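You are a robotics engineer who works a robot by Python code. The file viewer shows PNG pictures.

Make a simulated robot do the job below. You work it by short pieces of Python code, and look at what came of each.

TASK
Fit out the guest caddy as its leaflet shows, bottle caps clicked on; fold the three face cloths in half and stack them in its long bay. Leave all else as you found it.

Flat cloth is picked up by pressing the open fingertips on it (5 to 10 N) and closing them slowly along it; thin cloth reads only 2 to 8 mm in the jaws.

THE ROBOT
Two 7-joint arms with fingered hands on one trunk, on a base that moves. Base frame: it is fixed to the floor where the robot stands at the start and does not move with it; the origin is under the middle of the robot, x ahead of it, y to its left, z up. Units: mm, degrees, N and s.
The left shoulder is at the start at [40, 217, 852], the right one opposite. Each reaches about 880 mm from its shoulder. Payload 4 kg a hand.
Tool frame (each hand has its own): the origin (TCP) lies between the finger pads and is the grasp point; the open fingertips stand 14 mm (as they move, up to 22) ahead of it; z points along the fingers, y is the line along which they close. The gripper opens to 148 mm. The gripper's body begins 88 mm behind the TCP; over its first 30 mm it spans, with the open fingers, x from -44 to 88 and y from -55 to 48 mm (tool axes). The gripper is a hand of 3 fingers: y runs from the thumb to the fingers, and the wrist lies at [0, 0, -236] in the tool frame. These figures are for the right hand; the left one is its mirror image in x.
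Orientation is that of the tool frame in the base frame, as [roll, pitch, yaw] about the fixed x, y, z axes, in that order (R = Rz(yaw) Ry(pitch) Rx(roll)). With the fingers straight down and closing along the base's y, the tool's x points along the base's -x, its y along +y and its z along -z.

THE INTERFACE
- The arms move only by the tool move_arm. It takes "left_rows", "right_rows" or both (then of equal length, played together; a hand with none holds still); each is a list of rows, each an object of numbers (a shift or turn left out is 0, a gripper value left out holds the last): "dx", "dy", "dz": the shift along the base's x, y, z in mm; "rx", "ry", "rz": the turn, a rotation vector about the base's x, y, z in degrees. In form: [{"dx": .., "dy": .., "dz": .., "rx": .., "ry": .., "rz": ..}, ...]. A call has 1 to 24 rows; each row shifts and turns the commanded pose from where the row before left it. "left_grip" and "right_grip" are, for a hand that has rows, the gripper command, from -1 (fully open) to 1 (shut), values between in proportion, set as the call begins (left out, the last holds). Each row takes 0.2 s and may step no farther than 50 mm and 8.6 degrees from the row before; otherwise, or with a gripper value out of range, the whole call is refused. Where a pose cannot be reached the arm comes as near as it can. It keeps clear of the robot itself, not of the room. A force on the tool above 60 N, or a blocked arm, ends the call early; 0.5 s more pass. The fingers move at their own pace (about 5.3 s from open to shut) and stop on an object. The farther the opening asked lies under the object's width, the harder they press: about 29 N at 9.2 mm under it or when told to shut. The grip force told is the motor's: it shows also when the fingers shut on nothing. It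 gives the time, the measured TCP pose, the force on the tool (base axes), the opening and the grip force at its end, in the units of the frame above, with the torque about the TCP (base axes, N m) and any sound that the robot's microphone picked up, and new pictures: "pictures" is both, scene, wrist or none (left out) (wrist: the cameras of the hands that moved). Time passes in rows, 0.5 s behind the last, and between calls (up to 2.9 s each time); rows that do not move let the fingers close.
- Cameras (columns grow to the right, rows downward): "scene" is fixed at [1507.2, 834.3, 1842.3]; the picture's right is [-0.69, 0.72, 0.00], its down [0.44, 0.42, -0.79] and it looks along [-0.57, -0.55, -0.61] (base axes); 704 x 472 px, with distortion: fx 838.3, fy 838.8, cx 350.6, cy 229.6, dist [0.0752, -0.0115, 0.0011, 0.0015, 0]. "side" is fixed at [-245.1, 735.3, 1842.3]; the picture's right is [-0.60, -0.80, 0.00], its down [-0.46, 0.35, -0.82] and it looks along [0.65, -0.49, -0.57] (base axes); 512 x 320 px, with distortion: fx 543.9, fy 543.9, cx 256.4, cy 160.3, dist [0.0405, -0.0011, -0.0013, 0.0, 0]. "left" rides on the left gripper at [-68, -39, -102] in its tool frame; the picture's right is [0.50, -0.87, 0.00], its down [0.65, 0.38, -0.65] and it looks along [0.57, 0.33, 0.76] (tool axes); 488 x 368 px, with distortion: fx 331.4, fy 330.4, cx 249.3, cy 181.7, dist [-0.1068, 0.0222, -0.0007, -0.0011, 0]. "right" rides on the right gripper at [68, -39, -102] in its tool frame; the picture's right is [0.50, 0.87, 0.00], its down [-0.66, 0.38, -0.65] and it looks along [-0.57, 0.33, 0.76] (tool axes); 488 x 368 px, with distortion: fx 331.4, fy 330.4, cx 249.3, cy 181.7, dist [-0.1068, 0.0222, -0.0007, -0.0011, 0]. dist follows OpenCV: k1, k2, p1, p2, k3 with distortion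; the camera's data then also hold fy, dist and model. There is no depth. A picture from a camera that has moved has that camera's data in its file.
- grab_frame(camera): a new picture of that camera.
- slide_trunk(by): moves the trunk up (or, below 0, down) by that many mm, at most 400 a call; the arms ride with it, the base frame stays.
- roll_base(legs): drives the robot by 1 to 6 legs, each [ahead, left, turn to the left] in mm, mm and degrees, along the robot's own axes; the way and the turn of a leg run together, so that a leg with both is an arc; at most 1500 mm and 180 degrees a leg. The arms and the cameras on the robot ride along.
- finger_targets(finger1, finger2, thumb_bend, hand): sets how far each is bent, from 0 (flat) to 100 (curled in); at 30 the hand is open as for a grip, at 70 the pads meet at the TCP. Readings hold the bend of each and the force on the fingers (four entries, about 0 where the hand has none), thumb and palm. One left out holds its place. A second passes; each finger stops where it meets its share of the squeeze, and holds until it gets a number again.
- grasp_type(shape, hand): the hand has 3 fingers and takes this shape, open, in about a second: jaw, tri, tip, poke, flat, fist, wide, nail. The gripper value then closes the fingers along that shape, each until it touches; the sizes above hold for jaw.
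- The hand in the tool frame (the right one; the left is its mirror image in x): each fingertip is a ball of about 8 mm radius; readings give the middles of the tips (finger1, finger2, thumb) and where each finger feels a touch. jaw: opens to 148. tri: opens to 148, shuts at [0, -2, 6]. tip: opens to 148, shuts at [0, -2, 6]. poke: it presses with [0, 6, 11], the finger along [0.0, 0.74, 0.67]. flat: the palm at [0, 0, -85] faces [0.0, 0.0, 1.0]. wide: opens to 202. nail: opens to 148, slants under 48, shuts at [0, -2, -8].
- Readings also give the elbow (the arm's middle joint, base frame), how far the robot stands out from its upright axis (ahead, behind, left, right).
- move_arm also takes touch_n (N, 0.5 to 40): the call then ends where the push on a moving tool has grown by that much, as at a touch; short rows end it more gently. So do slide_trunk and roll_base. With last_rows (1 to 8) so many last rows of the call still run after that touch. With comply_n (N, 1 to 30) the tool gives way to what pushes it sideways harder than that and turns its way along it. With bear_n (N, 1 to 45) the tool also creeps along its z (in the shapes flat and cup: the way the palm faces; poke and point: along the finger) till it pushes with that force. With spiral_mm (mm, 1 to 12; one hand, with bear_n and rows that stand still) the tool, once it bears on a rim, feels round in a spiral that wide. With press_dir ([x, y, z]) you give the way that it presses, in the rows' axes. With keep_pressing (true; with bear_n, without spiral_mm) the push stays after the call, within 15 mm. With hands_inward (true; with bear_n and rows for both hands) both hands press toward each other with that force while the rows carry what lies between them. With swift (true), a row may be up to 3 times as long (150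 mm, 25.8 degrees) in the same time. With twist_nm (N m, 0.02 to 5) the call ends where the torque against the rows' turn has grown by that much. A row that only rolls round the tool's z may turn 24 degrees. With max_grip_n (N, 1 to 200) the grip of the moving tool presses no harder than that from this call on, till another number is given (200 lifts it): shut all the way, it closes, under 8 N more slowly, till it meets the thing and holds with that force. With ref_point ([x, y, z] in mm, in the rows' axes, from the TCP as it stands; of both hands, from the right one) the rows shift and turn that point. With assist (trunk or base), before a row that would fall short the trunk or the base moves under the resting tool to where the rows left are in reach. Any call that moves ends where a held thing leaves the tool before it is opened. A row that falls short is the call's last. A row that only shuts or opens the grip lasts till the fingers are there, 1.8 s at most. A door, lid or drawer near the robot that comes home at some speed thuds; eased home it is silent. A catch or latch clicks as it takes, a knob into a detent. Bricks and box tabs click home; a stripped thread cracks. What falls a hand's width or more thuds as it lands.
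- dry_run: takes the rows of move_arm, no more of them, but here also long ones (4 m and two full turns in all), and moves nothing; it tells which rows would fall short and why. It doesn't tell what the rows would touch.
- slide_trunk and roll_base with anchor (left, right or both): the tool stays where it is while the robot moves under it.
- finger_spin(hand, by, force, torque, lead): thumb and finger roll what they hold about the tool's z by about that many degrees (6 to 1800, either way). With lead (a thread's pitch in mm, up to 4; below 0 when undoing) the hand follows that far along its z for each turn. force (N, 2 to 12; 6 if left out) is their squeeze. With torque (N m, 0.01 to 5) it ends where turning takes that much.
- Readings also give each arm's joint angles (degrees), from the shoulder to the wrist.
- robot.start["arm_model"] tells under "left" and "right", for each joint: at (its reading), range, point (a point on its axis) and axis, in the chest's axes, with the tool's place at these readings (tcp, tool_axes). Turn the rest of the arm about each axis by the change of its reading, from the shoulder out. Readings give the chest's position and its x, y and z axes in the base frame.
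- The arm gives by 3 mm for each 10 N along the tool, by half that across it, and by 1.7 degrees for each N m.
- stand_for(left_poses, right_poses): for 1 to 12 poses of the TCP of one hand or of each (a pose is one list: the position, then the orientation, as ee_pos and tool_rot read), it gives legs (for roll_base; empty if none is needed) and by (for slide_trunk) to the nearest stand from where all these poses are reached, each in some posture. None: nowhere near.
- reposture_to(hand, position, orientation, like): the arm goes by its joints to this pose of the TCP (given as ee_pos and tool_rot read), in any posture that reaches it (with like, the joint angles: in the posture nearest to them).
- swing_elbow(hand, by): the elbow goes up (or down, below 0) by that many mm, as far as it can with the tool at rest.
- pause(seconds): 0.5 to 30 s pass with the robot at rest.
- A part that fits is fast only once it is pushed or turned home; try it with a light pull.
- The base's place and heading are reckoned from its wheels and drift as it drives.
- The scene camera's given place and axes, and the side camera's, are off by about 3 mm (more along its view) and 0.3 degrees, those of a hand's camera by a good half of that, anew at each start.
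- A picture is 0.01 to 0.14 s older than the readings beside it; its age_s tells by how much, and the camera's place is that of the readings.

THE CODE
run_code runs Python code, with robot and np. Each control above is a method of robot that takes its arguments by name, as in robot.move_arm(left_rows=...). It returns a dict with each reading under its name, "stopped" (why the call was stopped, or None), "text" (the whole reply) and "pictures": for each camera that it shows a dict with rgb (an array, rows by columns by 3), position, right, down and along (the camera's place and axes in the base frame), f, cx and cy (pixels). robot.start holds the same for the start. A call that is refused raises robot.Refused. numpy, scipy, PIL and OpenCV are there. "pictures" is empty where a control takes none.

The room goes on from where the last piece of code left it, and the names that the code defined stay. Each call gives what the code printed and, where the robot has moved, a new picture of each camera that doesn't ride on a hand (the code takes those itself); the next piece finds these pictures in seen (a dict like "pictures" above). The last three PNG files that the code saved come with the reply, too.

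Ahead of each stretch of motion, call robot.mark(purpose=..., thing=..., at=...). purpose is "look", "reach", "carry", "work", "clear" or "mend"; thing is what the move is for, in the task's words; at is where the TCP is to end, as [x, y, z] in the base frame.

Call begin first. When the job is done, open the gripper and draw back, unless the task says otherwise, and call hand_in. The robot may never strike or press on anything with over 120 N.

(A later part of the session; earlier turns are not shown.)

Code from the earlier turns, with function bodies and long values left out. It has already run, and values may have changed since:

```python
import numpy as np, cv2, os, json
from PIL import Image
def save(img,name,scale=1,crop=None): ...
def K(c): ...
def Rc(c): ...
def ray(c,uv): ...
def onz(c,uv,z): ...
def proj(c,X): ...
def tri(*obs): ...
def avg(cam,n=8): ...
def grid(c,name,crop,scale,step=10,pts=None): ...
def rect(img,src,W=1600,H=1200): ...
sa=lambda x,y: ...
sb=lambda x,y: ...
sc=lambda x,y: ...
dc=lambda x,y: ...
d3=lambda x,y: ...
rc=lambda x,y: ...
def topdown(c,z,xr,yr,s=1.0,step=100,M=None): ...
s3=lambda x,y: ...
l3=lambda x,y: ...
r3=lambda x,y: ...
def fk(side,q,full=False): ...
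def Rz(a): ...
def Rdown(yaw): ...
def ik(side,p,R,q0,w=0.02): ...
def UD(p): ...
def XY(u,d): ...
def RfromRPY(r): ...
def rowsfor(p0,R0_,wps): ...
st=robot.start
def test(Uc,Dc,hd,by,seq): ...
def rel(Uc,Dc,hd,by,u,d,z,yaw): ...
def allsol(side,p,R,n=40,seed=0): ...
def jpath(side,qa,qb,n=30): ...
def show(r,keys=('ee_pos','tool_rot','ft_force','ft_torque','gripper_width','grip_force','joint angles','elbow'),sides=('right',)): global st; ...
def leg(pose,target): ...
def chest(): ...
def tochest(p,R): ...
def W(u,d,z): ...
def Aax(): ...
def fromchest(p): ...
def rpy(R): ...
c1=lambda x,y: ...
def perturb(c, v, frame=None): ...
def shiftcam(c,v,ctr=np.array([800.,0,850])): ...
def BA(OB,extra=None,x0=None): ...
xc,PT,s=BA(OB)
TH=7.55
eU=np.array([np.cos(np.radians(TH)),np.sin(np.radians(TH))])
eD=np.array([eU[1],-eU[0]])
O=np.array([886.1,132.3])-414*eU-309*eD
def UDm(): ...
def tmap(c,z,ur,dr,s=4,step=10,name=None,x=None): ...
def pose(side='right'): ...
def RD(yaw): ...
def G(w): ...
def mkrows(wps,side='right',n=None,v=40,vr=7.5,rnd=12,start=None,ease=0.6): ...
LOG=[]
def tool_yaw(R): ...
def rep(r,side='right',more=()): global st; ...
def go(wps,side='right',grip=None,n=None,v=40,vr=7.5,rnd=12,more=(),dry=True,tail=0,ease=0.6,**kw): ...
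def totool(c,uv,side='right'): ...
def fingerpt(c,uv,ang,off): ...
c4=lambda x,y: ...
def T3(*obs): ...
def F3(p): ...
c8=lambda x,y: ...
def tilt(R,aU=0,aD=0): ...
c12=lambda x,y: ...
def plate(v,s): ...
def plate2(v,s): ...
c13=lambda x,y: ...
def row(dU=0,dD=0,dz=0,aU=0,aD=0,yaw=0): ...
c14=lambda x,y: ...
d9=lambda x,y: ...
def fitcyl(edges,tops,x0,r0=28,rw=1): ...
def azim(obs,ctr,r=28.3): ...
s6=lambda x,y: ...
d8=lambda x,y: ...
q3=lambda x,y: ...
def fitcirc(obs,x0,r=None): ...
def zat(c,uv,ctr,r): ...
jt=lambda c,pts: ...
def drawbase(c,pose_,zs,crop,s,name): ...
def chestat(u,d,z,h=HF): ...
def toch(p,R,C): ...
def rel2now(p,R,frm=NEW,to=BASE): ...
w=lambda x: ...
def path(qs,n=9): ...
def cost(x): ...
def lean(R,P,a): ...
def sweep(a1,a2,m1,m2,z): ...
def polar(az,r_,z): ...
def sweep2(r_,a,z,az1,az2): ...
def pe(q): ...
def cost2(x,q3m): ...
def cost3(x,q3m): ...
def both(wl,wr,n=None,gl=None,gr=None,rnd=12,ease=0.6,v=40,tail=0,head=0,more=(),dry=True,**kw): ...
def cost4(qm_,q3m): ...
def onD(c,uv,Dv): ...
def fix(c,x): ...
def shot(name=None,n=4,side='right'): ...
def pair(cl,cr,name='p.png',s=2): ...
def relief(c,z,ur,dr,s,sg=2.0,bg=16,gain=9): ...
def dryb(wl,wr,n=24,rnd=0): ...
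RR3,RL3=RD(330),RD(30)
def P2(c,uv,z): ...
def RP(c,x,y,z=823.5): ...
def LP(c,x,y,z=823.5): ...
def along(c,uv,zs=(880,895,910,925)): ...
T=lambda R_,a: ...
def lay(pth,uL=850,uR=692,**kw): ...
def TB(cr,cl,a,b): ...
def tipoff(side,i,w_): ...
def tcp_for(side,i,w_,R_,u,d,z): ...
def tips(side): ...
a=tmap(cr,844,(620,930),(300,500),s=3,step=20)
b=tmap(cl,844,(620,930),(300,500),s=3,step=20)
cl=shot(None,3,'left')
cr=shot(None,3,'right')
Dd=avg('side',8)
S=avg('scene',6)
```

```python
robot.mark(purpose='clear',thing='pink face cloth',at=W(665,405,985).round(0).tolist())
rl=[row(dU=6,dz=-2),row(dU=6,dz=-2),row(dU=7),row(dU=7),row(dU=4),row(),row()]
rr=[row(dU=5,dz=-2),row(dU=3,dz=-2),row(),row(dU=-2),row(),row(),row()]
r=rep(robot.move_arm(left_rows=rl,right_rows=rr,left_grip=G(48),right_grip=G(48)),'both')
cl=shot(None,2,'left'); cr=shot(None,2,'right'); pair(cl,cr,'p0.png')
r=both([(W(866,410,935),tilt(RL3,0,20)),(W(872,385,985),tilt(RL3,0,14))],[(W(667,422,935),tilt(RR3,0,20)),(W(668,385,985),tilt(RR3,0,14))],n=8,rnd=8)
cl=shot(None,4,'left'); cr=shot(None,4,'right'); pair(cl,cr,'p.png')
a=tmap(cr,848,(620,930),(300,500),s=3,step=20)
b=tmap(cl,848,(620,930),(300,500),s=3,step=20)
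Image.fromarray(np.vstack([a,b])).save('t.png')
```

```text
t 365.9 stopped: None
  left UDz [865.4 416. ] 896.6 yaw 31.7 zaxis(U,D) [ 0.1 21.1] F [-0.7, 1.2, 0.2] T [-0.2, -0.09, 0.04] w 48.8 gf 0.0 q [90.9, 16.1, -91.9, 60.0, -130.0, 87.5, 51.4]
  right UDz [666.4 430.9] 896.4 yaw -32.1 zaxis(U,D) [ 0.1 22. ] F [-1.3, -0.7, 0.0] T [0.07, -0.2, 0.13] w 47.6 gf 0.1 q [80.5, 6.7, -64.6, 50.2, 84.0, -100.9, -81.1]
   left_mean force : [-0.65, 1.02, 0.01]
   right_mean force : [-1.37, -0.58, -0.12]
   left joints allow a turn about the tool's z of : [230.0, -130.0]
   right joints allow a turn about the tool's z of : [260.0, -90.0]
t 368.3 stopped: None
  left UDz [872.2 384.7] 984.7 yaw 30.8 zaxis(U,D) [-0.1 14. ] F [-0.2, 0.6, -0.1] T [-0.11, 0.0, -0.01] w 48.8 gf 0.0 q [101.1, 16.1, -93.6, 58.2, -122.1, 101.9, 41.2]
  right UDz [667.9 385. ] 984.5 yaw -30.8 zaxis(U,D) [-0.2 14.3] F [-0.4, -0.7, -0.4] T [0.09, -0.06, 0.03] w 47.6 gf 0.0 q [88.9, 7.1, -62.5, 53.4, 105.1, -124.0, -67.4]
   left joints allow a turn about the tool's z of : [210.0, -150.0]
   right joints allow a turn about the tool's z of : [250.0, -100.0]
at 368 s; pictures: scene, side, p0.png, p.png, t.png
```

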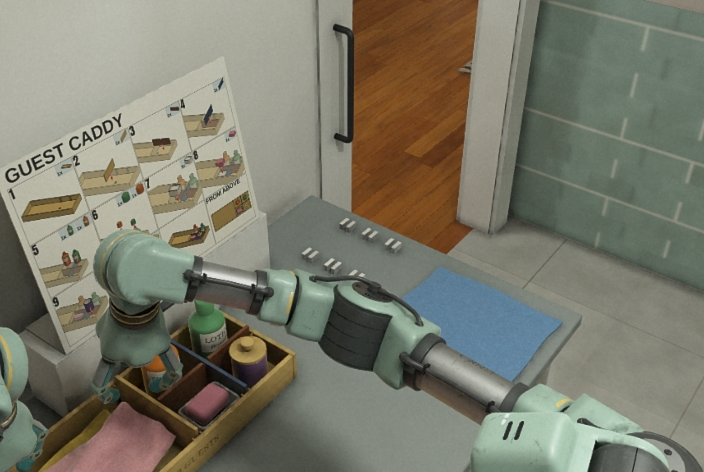

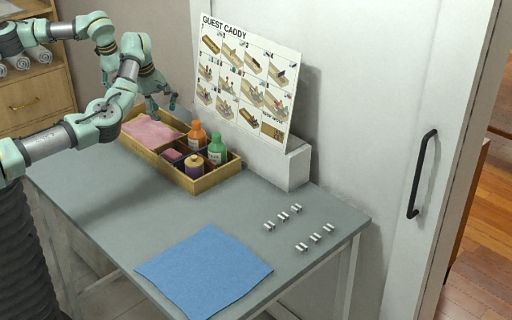

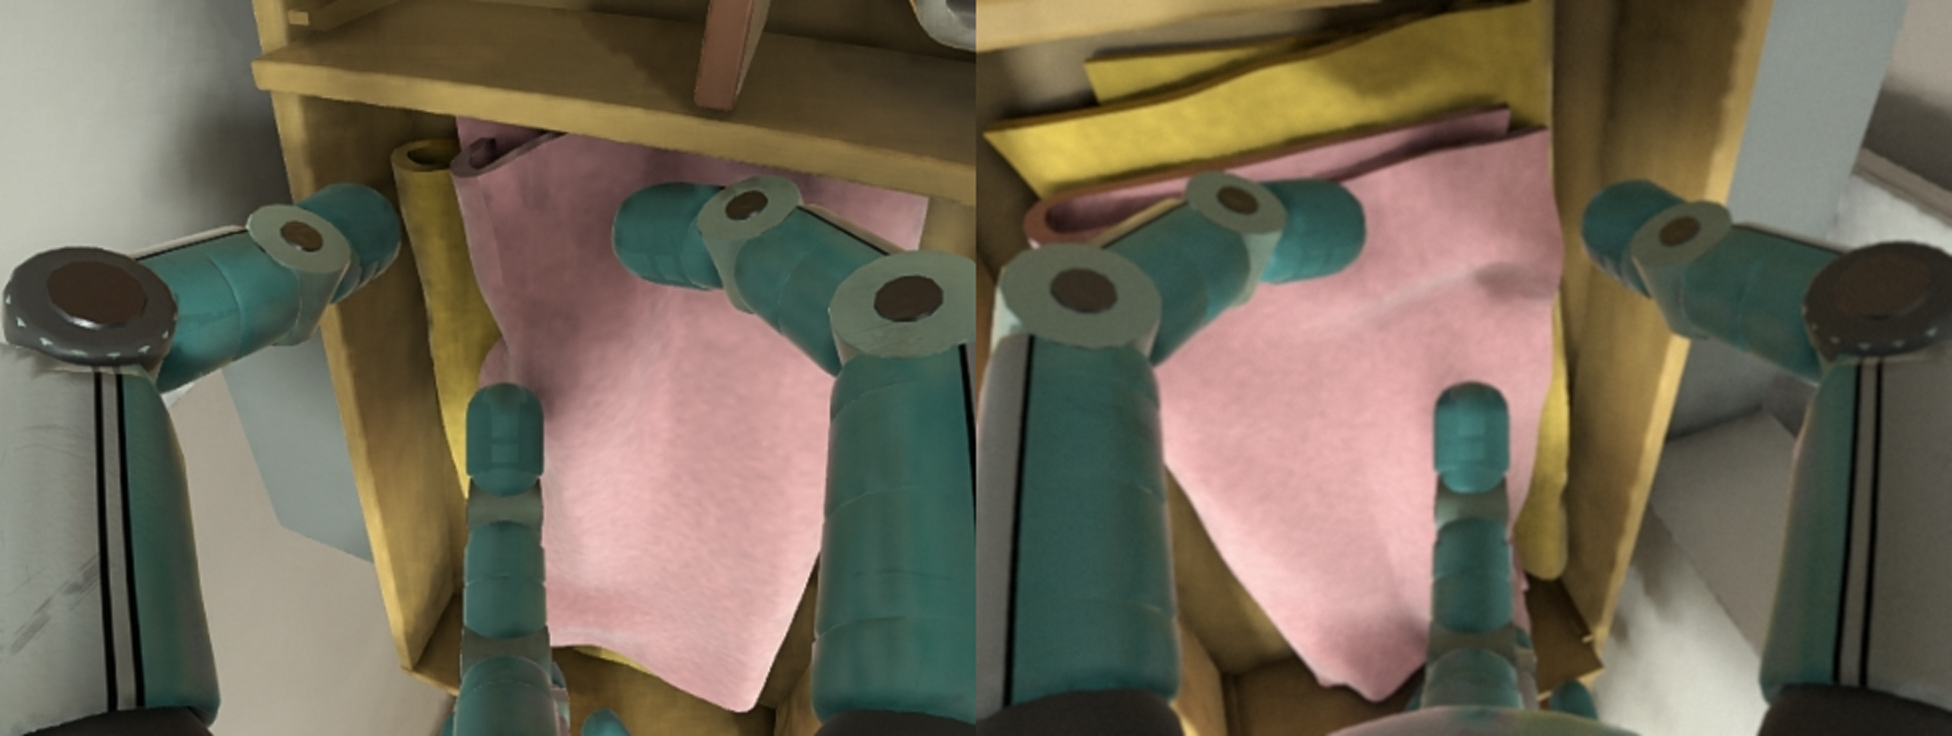

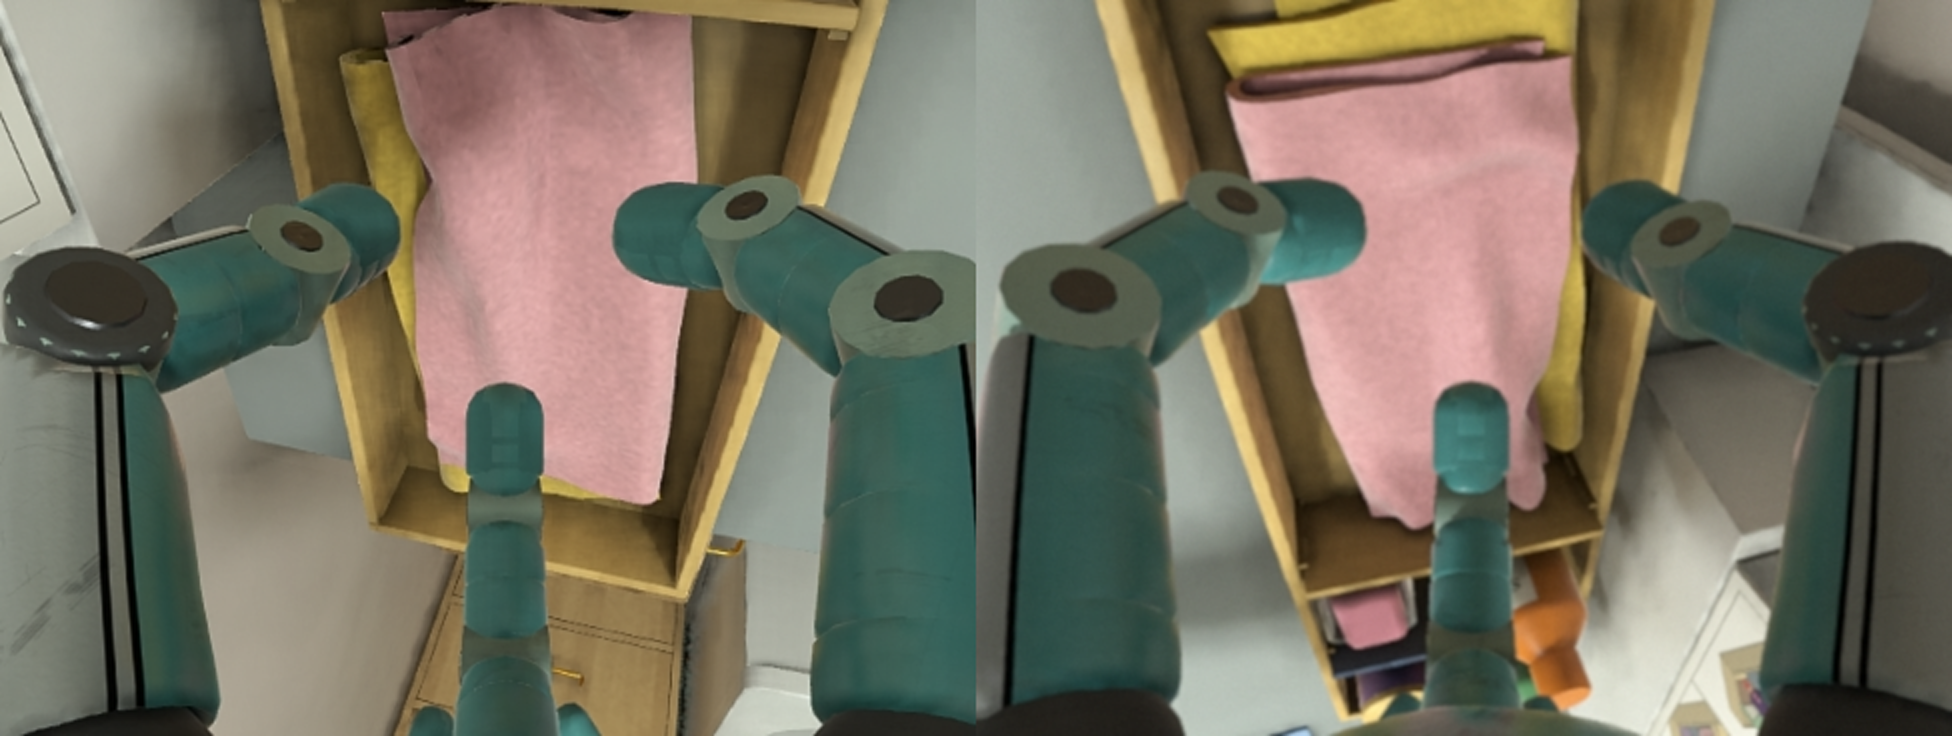

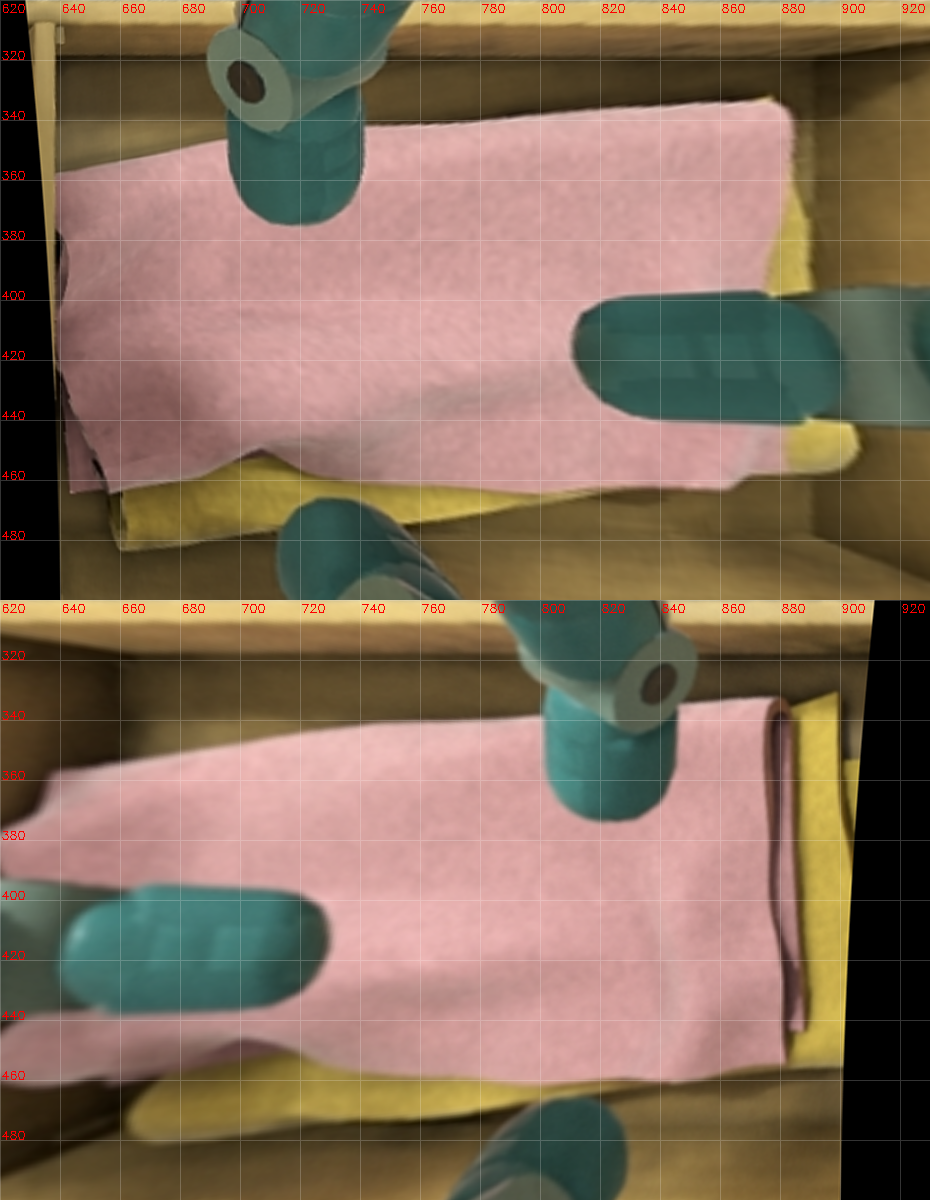

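```python
S=avg('scene',8); S['id']='S'; grid(S,'s.png',(30,370,210,472),8)
grid(cr,'r.png',(160,0,360,80),8)
grid(cl,'l.png',(170,190,330,290),9)
print('loop',TB(cr,cl,(388,50),(1528,508)),'hump',TB(cr,cl,(635,22),(1415,527)),'foldR',TB(cr,cl,(690,14),(1372,515)),'foldL',TB(cr,cl,(655,502),(1230,92)))
```

```text
loop (array([648.8, 446.8]), np.float64(874.1), [4.5, 4.5]) hump (array([638.8, 377.1]), np.float64(862.2), [2.8, 2.8]) foldR (array([638. , 357.8]), np.float64(847.7), [0.3, 0.3]) foldL (array([879.3, 333.9]), np.float64(848.8), [0.1, 0.1])
at 368 s; pictures: s.png, r.png, l.png
```

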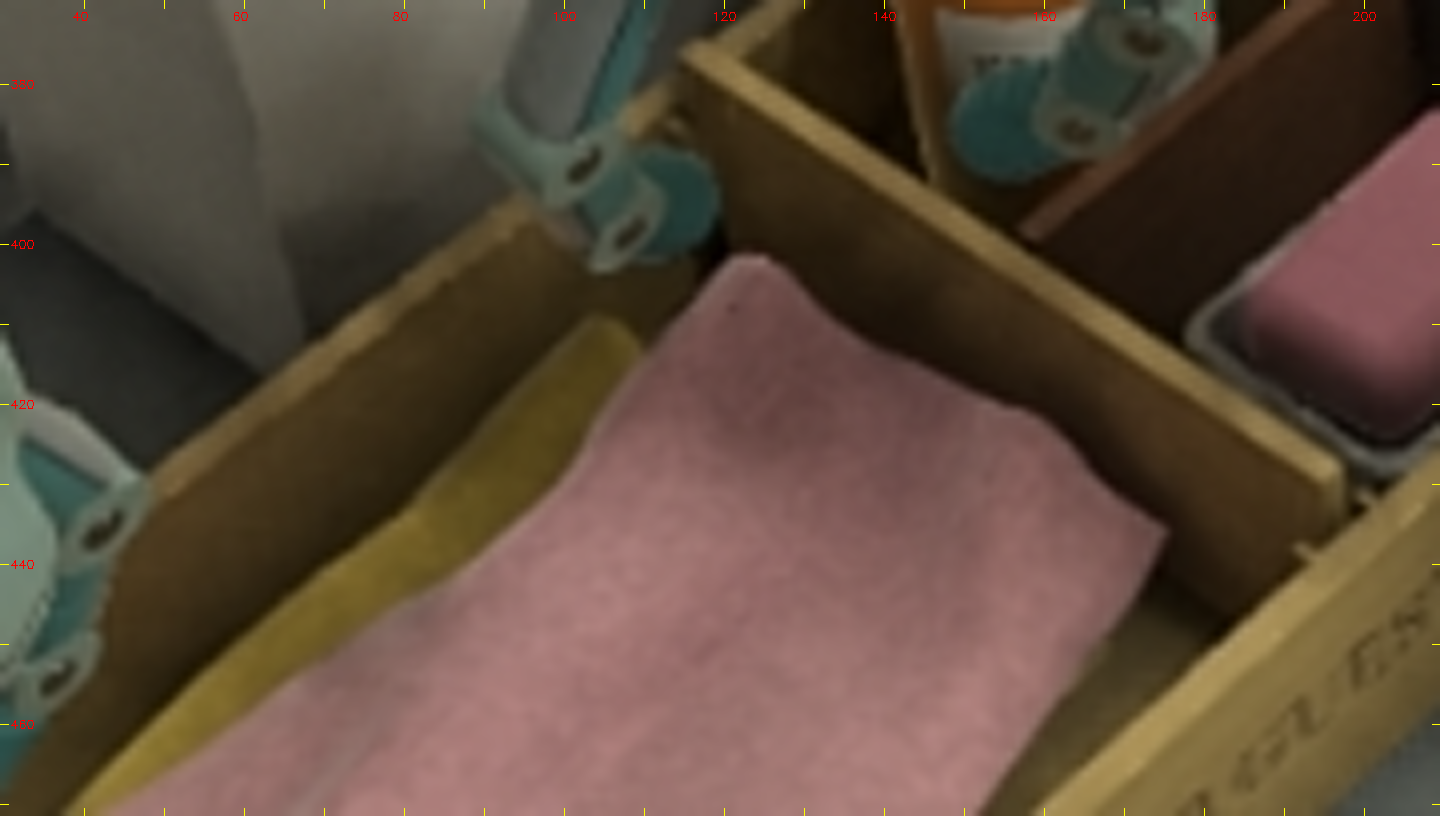

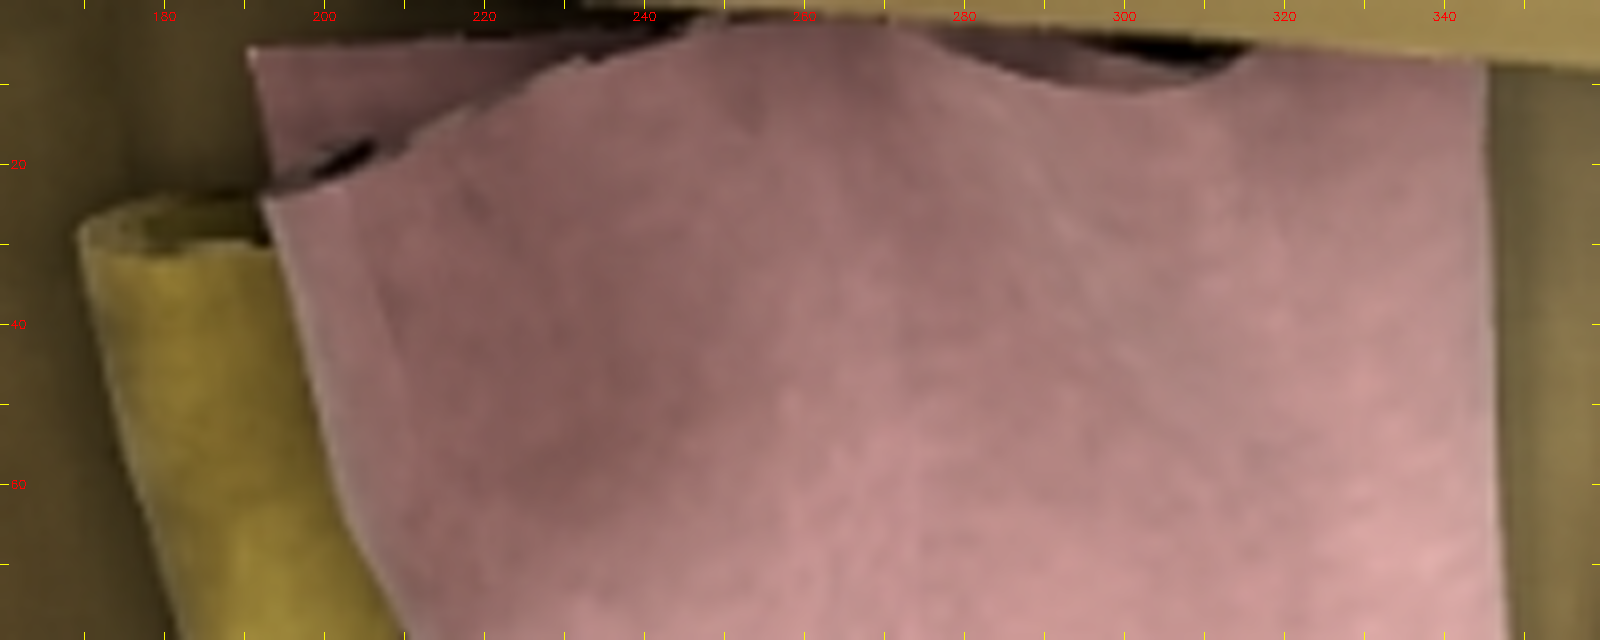

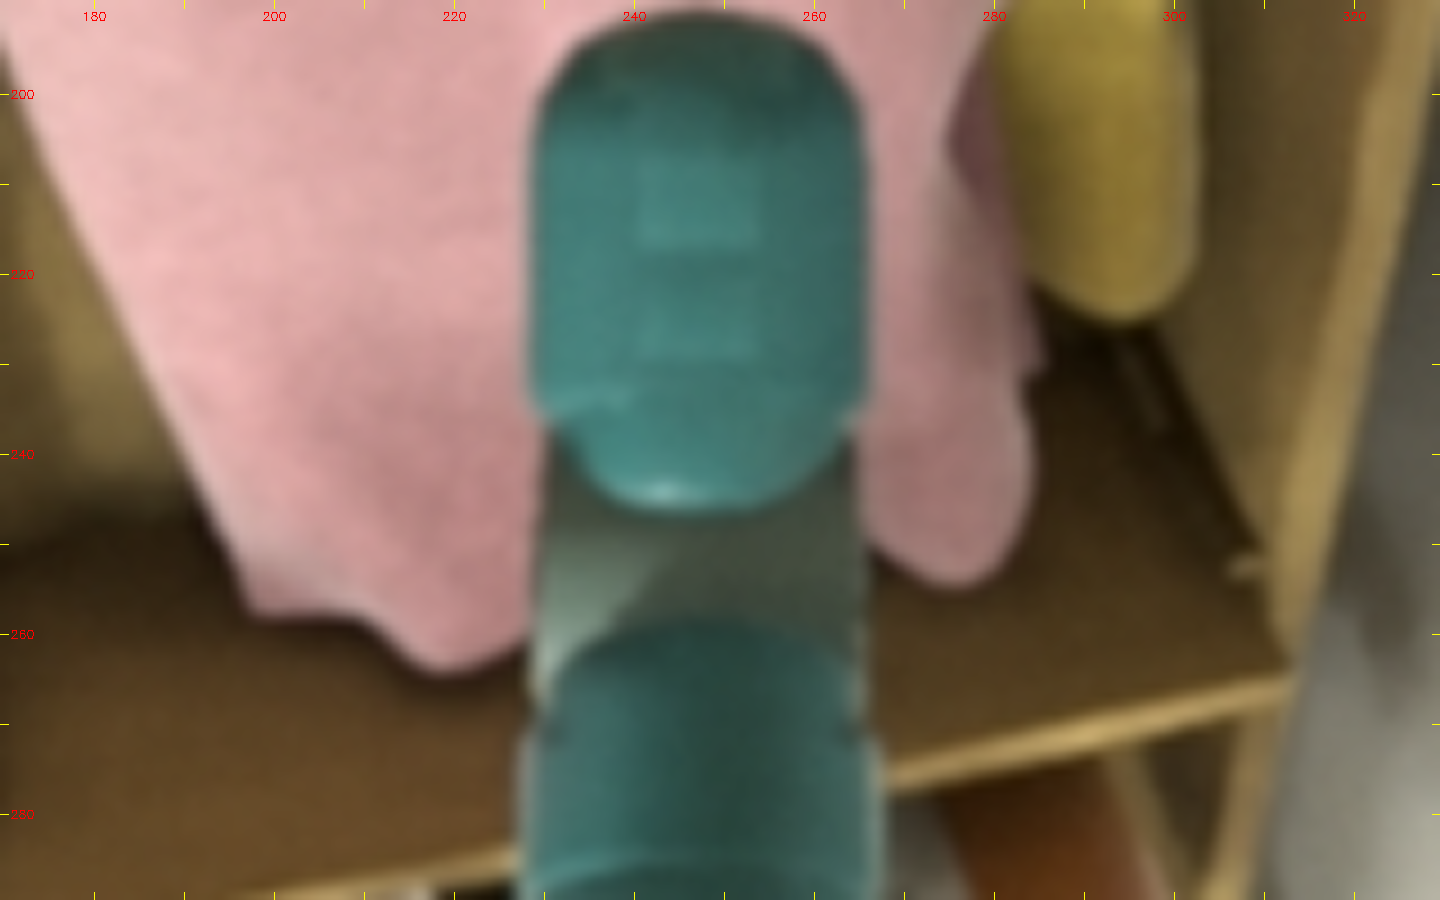

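```python
Dd=avg('side',10); Dd['id']='D'
a=tmap(S,823,(0,330),(-10,300),s=3,step=20); b=tmap(Dd,823,(0,330),(-10,300),s=3,step=20)
Image.fromarray(np.hstack([a,b])).save('t.png')
for sh in (260,300,340):
    print(sh,dryb([(W(800,250,985),RL3),(W(266+sh,232,950),RL3),(W(266+sh,232,836),RL3),(W(246+sh,225,1120),tilt(RL3,0,5))],[(W(596,250,985),RR3),(W(61+sh,236,950),RR3),(W(61+sh,236,836),RR3),(W(81+sh,225,1120),tilt(RR3,0,5))])[:3])
print({k:v for k,v in st.items() if not k.startswith(('left','right'))})
print(xc, eU, eD, O)
```

```text
dtype=uint8)}, 'right': {'position': array([ 229. , -139.3, 1109.9]), 'right': array([-0.4993,  0.8664,  0.001 ]), 'down': array([0.6555, 0.3771, 0.6543]), 'along': array([ 0.5665,  0.3274, -0.7563]), 'f': 331.4, 'cx': 249.3, 'cy': 181.7, 'fy': 330.4, 'dist': array([-0.1068,  0.0222, -0.0007, -0.0011,  0.    ]), 'model': 'radial', 'age_s': 0.031, 'rgb': array([[[149, 153, 142],
        [149, 152, 141],
        [149, 152, 141],
        ...,
        [ 66,  69,  65],
        [ 65,  68,  64],
        [ 65,  69,  65]],

       [[145, 148, 137],
        [145, 148, 137],
        [145, 148, 137],
        ...,
        [ 66,  69,  65],
        [ 67,  70,  65],
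        [ 67,  70,  66]],

       [[140, 142, 131],
        [141, 144, 132],
        [143, 146, 135],
        ...,
        [ 65,  68,  64],
        [ 65,  69,  64],
        [ 67,  70,  65]],

       ...,

       [[ 67,  70,  63],
        [ 69,  71,  64],
        [ 69,  72,  64],
        ...,
        [ 28,  38,  34],
        [ 31,  44,  40],
        [ 34,  49,  45]],

       [[ 70,  74,  65],
        [ 71,  73,  66],
        [ 72,  74,  67],
        ...,
        [ 30,  32,  28],
        [ 29,  34,  29],
        [ 29,  35,  30]],

       [[ 69,  72,  65],
        [ 71,  74,  67],
        [ 71,  73,  67],
        ...,
        [ 32,  32,  28],
        [ 33,  33,  28],
        [ 31,  33,  28]]], shape=(368, 488, 3), dtype=uint8)}, 'left': {'position': array([ 350.9,   97.9, 1068.3]), 'right': array([-0.4993, -0.8665,  0.0041]), 'down': array([-0.6544,  0.3802,  0.6537]), 'along': array([-0.5679,  0.3237, -0.7568]), 'f': 331.4, 'cx': 249.3, 'cy': 181.7, 'fy': 330.4, 'dist': array([-0.1068,  0.0222, -0.0007, -0.0011,  0.    ]), 'model': 'radial', 'age_s': 0.055, 'rgb': array([[[197, 196, 183],
        [193, 195, 181],
        [193, 193, 181],
        ...,
        [ 47,  50,  46],
        [ 47,  49,  46],
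        [ 47,  48,  44]],

       [[198, 196, 184],
        [194, 193, 181],
        [192, 191, 179],
        ...,
        [ 45,  48,  44],
        [ 46,  49,  44],
        [ 47,  49,  45]],

       [[197, 197, 184],
        [194, 193, 181],
        [193, 190, 180],
        ...,
        [ 45,  47,  43],
        [ 47,  49,  45],
        [ 50,  50,  46]],

       ...,

       [[149, 156, 150],
        [142, 147, 143],
        [126, 133, 129],
        ...,
        [ 36,  37,  34],
        [ 35,  36,  33],
        [ 31,  31,  29]],

       [[139, 145, 140],
        [122, 129, 123],
        [ 98, 103, 100],
        ...,
        [ 39,  39,  37],
        [ 37,  38,  35],
        [ 38,  39,  36]],

       [[118, 123, 119],
        [ 95, 102,  97],
        [ 69,  72,  69],
        ...,
        [ 41,  42,  39],
        [ 39,  40,  37],
        [ 41,  41,  38]]], shape=(368, 488, 3), dtype=uint8)}, 'side': {'position': array([-245.1,  735.3, 1842.3]), 'right': array([-0.6013, -0.799 ,  0.    ]), 'down': array([-0.4593,  0.3456, -0.8183]), 'along': array([ 0.6539, -0.492 , -0.5748]), 'f': 543.9, 'cx': 256.4, 'cy': 160.3, 'fy': 543.9, 'dist': array([ 0.0405, -0.0011, -0.0013,  0.    ,  0.    ]), 'model': 'radial', 'age_s': 0.024, 'rgb': array([[[138, 138, 126],
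        [135, 136, 124],
        [137, 138, 127],
        ...,
        [138, 134, 118],
        [139, 135, 120],
        [140, 138, 121]],

       [[141, 143, 129],
        [141, 143, 129],
        [139, 141, 129],
        ...,
        [137, 133, 116],
        [138, 133, 118],
        [139, 136, 118]],

       [[146, 147, 134],
        [146, 147, 134],
        [142, 144, 131],
        ...,
        [138, 134, 118],
        [137, 133, 119],
        [141, 136, 120]],

       ...,

       [[162, 166, 154],
        [159, 164, 152],
        [157, 162, 151],
        ...,
        [ 50,  54,  45],
        [ 66,  76,  65],
        [110, 124, 115]],

       [[161, 166, 153],
        [160, 165, 153],
        [159, 163, 152],
        ...,
        [ 48,  55,  45],
        [ 92, 105,  94],
        [106, 126, 114]],

       [[165, 169, 158],
        [162, 167, 154],
        [160, 164, 153],
        ...,
        [ 51,  60,  51],
        [119, 134, 124],
        [112, 130, 120]]], shape=(320, 512, 3), dtype=uint8)}}, 'arm_model': {'left': {'at': [134.66, 32.67, -74.43, 108.06, -94.08, 142.17, -54.72], 'range': [[-66.0, 170.0], [-23.0, 147.0], [-147.0, 147.0], [2.0, 144.0], [-164.0, 164.0], [-164.0, 164.0], [-172.0, 172.0]], 'point': [[37.2, 146.2, 1.0], [37.2, 216.4, 1.0], [102.6, 275.5, 66.0], [260.6, 389.1, 234.6], [278.0, 313.6, 287.4], [275.3, 136.3, 352.7], [275.5, 136.1, 297.7]], 'axis': [[0.0, -1.0, -0.0002], [-0.7052, -0.0001, 0.709], [-0.5969, -0.5396, -0.5938], [0.7821, -0.2259, -0.5808], [0.0146, 0.9384, -0.3453], [0.4973, 0.7092, 0.4997], [-0.0042, 0.0036, 1.0]], 'slides': [False, False, False, False, False, False, False], 'tcp': [276.3, 135.5, 117.0], 'tool_axes': [[-1.0, -0.0011, -0.0042], [-0.001, 1.0, -0.0036], [0.0042, -0.0036, -1.0]]}, 'right': {'at': [148.23, 26.02, -91.62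, 95.54, -163.74, -135.1, 37.9], 'range': [[-66.0, 170.0], [-23.0, 147.0], [-147.0, 147.0], [2.0, 144.0], [-164.0, 164.0], [-164.0, 164.0], [-172.0, 172.0]], 'point': [[37.2, -146.6, 0.9], [37.2, -216.7, 0.9], [88.8, -264.8, 84.8], [216.7, -350.0, 291.3], [249.9, -277.3, 340.4], [289.1, -100.4, 393.9], [289.4, -100.4, 338.9]], 'axis': [[0.0, -1.0, -0.0002], [0.8519, 0.0001, -0.5237], [0.4706, -0.4388, 0.7655], [-0.8451, 0.0253, 0.534], [0.2071, 0.9364, 0.2834], [0.6866, 0.5322, -0.4953], [0.0062, 0.0012, -1.0]], 'slides': [False, False, False, False, False, False, False], 'tcp': [290.5, -100.2, 158.3], 'tool_axes': [[-1.0, 0.0005, -0.0062], [0.0005, 1.0, 0.0012], [0.0062, 0.0012, -1.0]]}}, 'stopped in row 17 (right hand)': "the force on the tool changed by as much as was asked; the commanded pose now lies on the row's line, as far along as the tool got", 'stopped in row 18 (right hand)': "the force on the tool changed by as much as was asked; the commanded pose now lies on the row's line, as far along as the tool got", 'stopped in row 11 (right hand)': "the force on the tool changed by as much as was asked; the commanded pose now lies on the row's line, as far along as the tool got", 'stopped in row 12 (right hand)': "the force on the tool changed by as much as was asked; the commanded pose now lies on the row's line, as far along as the tool got", 'stopped in row 7 (right hand)': "the force on the tool changed by as much as was asked; the commanded pose now lies on the row's line, as far along as the tool got", 'heard': 'snap', 'stopped in row 14 (right hand)': "the force on the tool changed by as much as was asked; the commanded pose now lies on the row's line, as far along as the tool got", 'stopped in row 16 (right hand)': "the force on the tool changed by as much as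 was asked; the commanded pose now lies on the row's line, as far along as the tool got", 'stopped in row 10 (right hand)': "the force on the tool changed by as much as was asked; the commanded pose now lies on the row's line, as far along as the tool got", 'stopped in row 5 (right hand)': "the force on the tool changed by as much as was asked; the commanded pose now lies on the row's line, as far along as the tool got", 'stopped in row 4 (right hand)': "the force on the tool changed by as much as was asked; the commanded pose now lies on the row's line, as far along as the tool got", 'stopped in row 6 (right hand)': "the force on the tool changed by as much as was asked; the commanded pose now lies on the row's line, as far along as the tool got", 'cut short': 'leg 1'}
[ 1.06322466e+00 -5.47697140e-01 -1.59111665e-01  9.19037065e-02
  1.98799066e-01 -5.39113515e-02 -7.55055739e-02  2.07029877e-01
 -9.52826320e-01 -1.80004619e-02 -3.27550653e-03  4.13990205e-02
 -4.15436719e-01  4.04574429e-02  5.34542076e-01  2.27178309e-02
 -3.35828604e-02  3.93627960e-02  8.72600657e+00  8.98376505e+00
  9.70122066e-02 -3.78929073e-02 -3.29849639e-02  8.28587019e-01] [0.99133058 0.13139134] [ 0.13139134 -0.99133058] [435.08921614 384.2251334 ]
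at 368 s; pictures: scene, side, t.png
```

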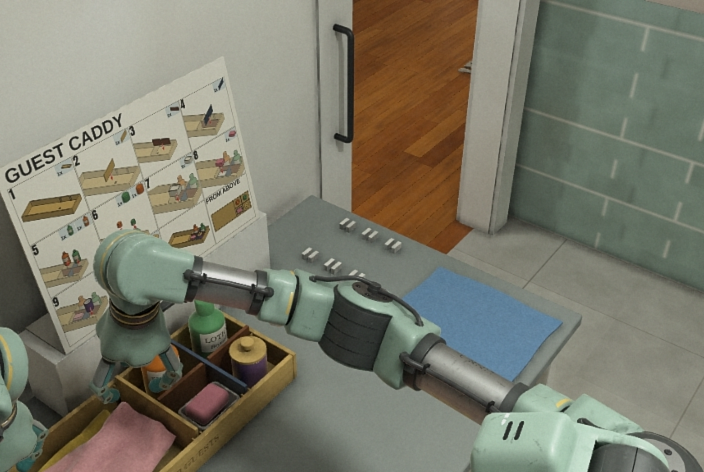

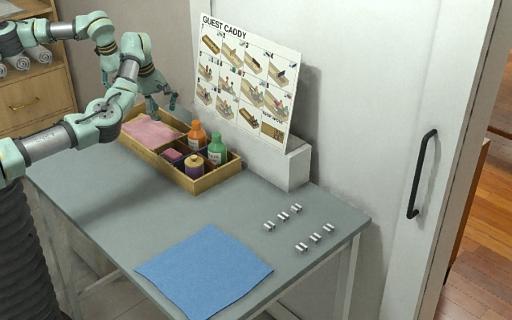

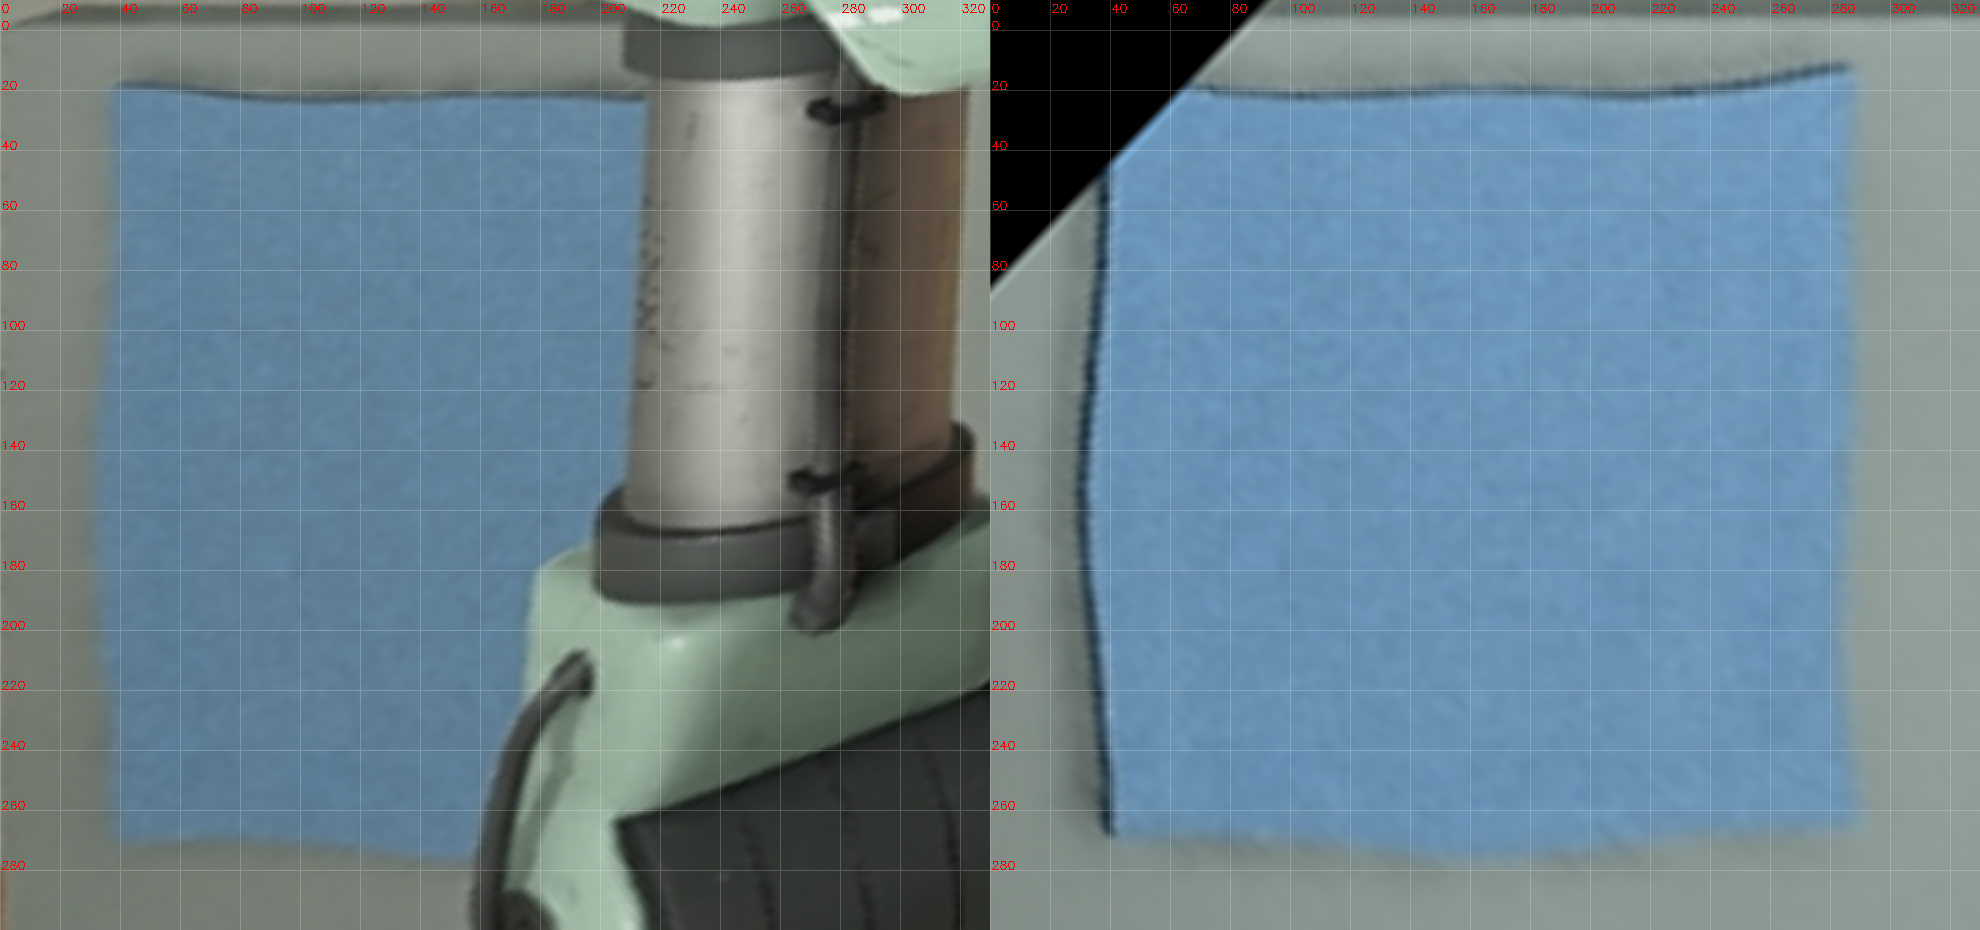

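```python
for sh in (260,300,340,380):
    print(sh,dryb([(W(800,250,985),RL3),(W(266+sh,232,950),RL3),(W(266+sh,232,836),RL3),(W(246+sh,225,1120),tilt(RL3,0,5))],[(W(596,250,985),RR3),(W(61+sh,236,950),RR3),(W(61+sh,236,836),RR3),(W(81+sh,225,1120),tilt(RR3,0,5))])[:3])
r=robot.grab_frame(camera='side'); print([k for k in r]); print([ (k,LOG[-1][k]) for k in LOG[-1] if not k.startswith(('left','right','text'))])
for L in LOG[::-1]:
    if 'cut short' in L: print(L['text'][:900]); break
```

```text
260 ['left hand would fall short: row 12, 13, 19, 20, 21, 22, 23 (row 12: joint 2 at its end (1 is at the shoulder); short by 32.0 mm and 0.0 degrees; no clear posture reaches the last pose from here; it does with the base 0.0 mm ahead and -200.0 to the left; with a']
300 ['left hand would fall short: row 12, 20, 21, 22, 23 (row 12: joint 2 at its end (1 is at the shoulder); short by 5.0 mm and 0.0 degrees; no clear posture reaches the last pose from here; it does with the base 71.0 mm ahead and -71.0 to the left and the trunk mo']
340 ["left hand would fall short: row 23, 24 (row 23: the arm would meet the robot's body; short by 9.0 mm and 0.0 degrees; no clear posture reaches the last pose from here; it does with the base 71.0 mm ahead and -71.0 to the left; with assist the robot looks for a"]
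380 ['every row is in reach']
['stopped', 'text', 'taken', 'pictures']
[('stopped', None), ('time_s', 368.3), ('trunk travel left (down, up)', [-291.0, 215.0]), ('robot x, y, heading', [1146.8, 779.0, -83.0]), ('stands out', [740.0, 280.0, 360.0, 320.0]), ('chest position', [1144.2, 772.9, 1119.4]), ('chest axes', [[0.1205, -0.9927, -0.0059], [0.9927, 0.1205, -0.0002], [0.0009, -0.0058, 1.0]])]
time_s: 241.5
left_ee_pos: [1337.0, 365.8, 961.2]
left_tool_rot: [-180.0, 0.0, -83.0]
left_ft_force: [0.0, 1.0, -0.1]
left_ft_torque: [-0.14, 0.0, -0.01]
left_gripper_width: 58.4
left_grip_force: 0.0
left_shape: jaw
left_bend: [54.0, 54.0, 54.0]
left_finger forces: [0.1, 0.0, 0.1, 0.1, 0.1, 0.0]
left_fingertips: [[-33.1, 19.4, 5.7], [32.8, 19.3, 5.9], [0.0, -37.6, 6.0]]
left_joint angles: [87.5, 34.6, -71.1, 115.0, -135.4, 135.7, 120.0]
left_elbow: [1584.0, 473.0, 1117.0]
right_ee_pos: [1079.9, 332.8, 961.0]
right_tool_rot: [-179.9, 0.3, 97.2]
right_ft_force: [0.0, -0.2, -0.1]
right_ft_torque: [0.03, 0.01, 0.01]
right_gripper_width: 60.4
right_grip_force: 0.0
right_shape: jaw
right_bend: [54.0, 54.0, 54.0]
right_finger forces: [0.0, 0.0, 0.0, 0.1, 0.0, 0.0]
right_fingertips: [[33.5, 19.0, 6.0], [-33.0, 18.7, 6.7], [0.3, -38.1, 5.5]]
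right_joint angles: [94.9, 31.8, -81.3, 113.4, 140.1, -
at 368 s; pictures: scene, side
```

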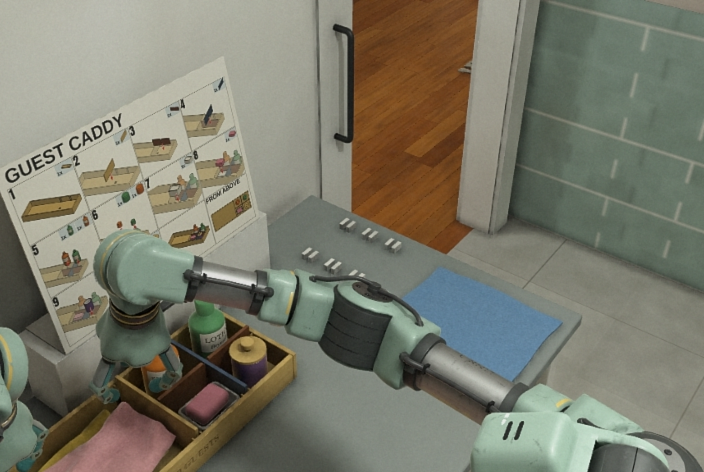

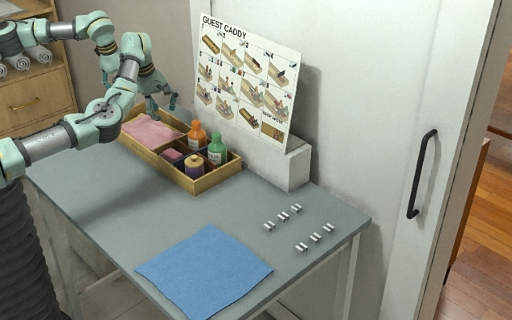

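```python
for L in LOG[::-1]:
    if 'cut short' in L: print(L['text'][900:]); break
last=None
for L in LOG:
    b=L.get('robot x, y, heading')
    if b and (last is None or np.abs(np.array(b)-last).max()>5):
        print(L['time_s'],b,UD(b),L.get('stands out'),L['stopped']); last=np.array(b)
print(TH)
```

```text
122.4, 34.5]
right_elbow: [806.0, 371.0, 1153.0]
trunk travel left (down, up): [-291.0, 215.0]
robot x, y, heading: [1146.8, 779.0, -83.0]
stands out: [500.0, 280.0, 470.0, 450.0]
chest position: [1143.2, 774.5, 1120.0]
chest axes: [[0.1203, -0.9927, -0.0044], [0.9927, 0.1203, 0.0005], [0.0, -0.0044, 1.0]]
cut short: leg 1
22.6 [738.8, 683.9, -12.5] [ 340.5 -257.2] [380.0, 280.0, 460.0, 760.0] None
241.5 [1146.8, 779.0, -83.0] [ 757.4 -297.8] [500.0, 280.0, 470.0, 450.0] None
7.55
at 368 s; pictures: none, as the robot has not moved
```

```python
robot.mark(purpose='reach',thing='blue face cloth',at=W(62,236,950).round(0).tolist())
r=both([(W(815,280,985),tilt(RL3,0,5)),(W(666,241,952),RL3)],[(W(610,280,985),tilt(RR3,0,5)),(W(462,245,952),RR3)],n=11,rnd=25,gl=44,gr=44)
r=robot.roll_base(legs=[[-4,-400,0]]); rep(r,'both'); print(r.get('robot x, y, heading'),UD(r['robot x, y, heading']),r.get('cut short'))
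cl=shot(None,4,'left'); cr=shot(None,4,'right'); pair(cl,cr,'p.png')
a=tmap(cr,823,(0,330),(100,300),s=3,step=20)
b=tmap(cl,823,(0,330),(100,300),s=3,step=20)
Image.fromarray(np.vstack([a,b])).save('t.png')
```

```text
t 371.6 stopped: None
  left UDz [664.5 240.7] 951.7 yaw 30.1 zaxis(U,D) [0.1 0.1] F [0.0, 0.8, -0.3] T [-0.12, 0.0, -0.01] w 43.6 gf 0.1 q [98.5, -3.8, -90.9, 63.2, -119.1, 112.8, 60.8]
  right UDz [461.3 244.7] 952.0 yaw -30.0 zaxis(U,D) [ 0.1 -0.3] F [0.1, -0.3, 0.8] T [0.04, 0.0, 0.02] w 42.4 gf 0.1 q [86.3, 43.0, -70.5, 87.1, 137.3, -135.9, -56.6]
   left joints allow a turn about the tool's z of : [230.0, -130.0]
   right joints allow a turn about the tool's z of : [270.0, -130.0]
t 374.7 stopped: None
  left UDz [266.5 233.5] 951.9 yaw 30.6 zaxis(U,D) [0.1 0. ] F [-0.5, 0.1, -0.7] T [-0.01, -0.06, -0.01] w 43.6 gf 0.1 q [98.5, -3.9, -90.9, 63.0, -119.1, 112.9, 60.7]
  right UDz [ 63.3 239.3] 951.5 yaw -29.5 zaxis(U,D) [ 0.1 -0.3] F [-0.4, -0.1, 0.7] T [0.01, -0.05, 0.0] w 42.4 gf 0.0 q [86.3, 43.1, -70.4, 87.1, 137.3, -135.9, -56.6]
[742.8, 732.7, -82.6] [ 350.8 -305. ] None
at 375 s; pictures: scene, side, p.png, t.png
```

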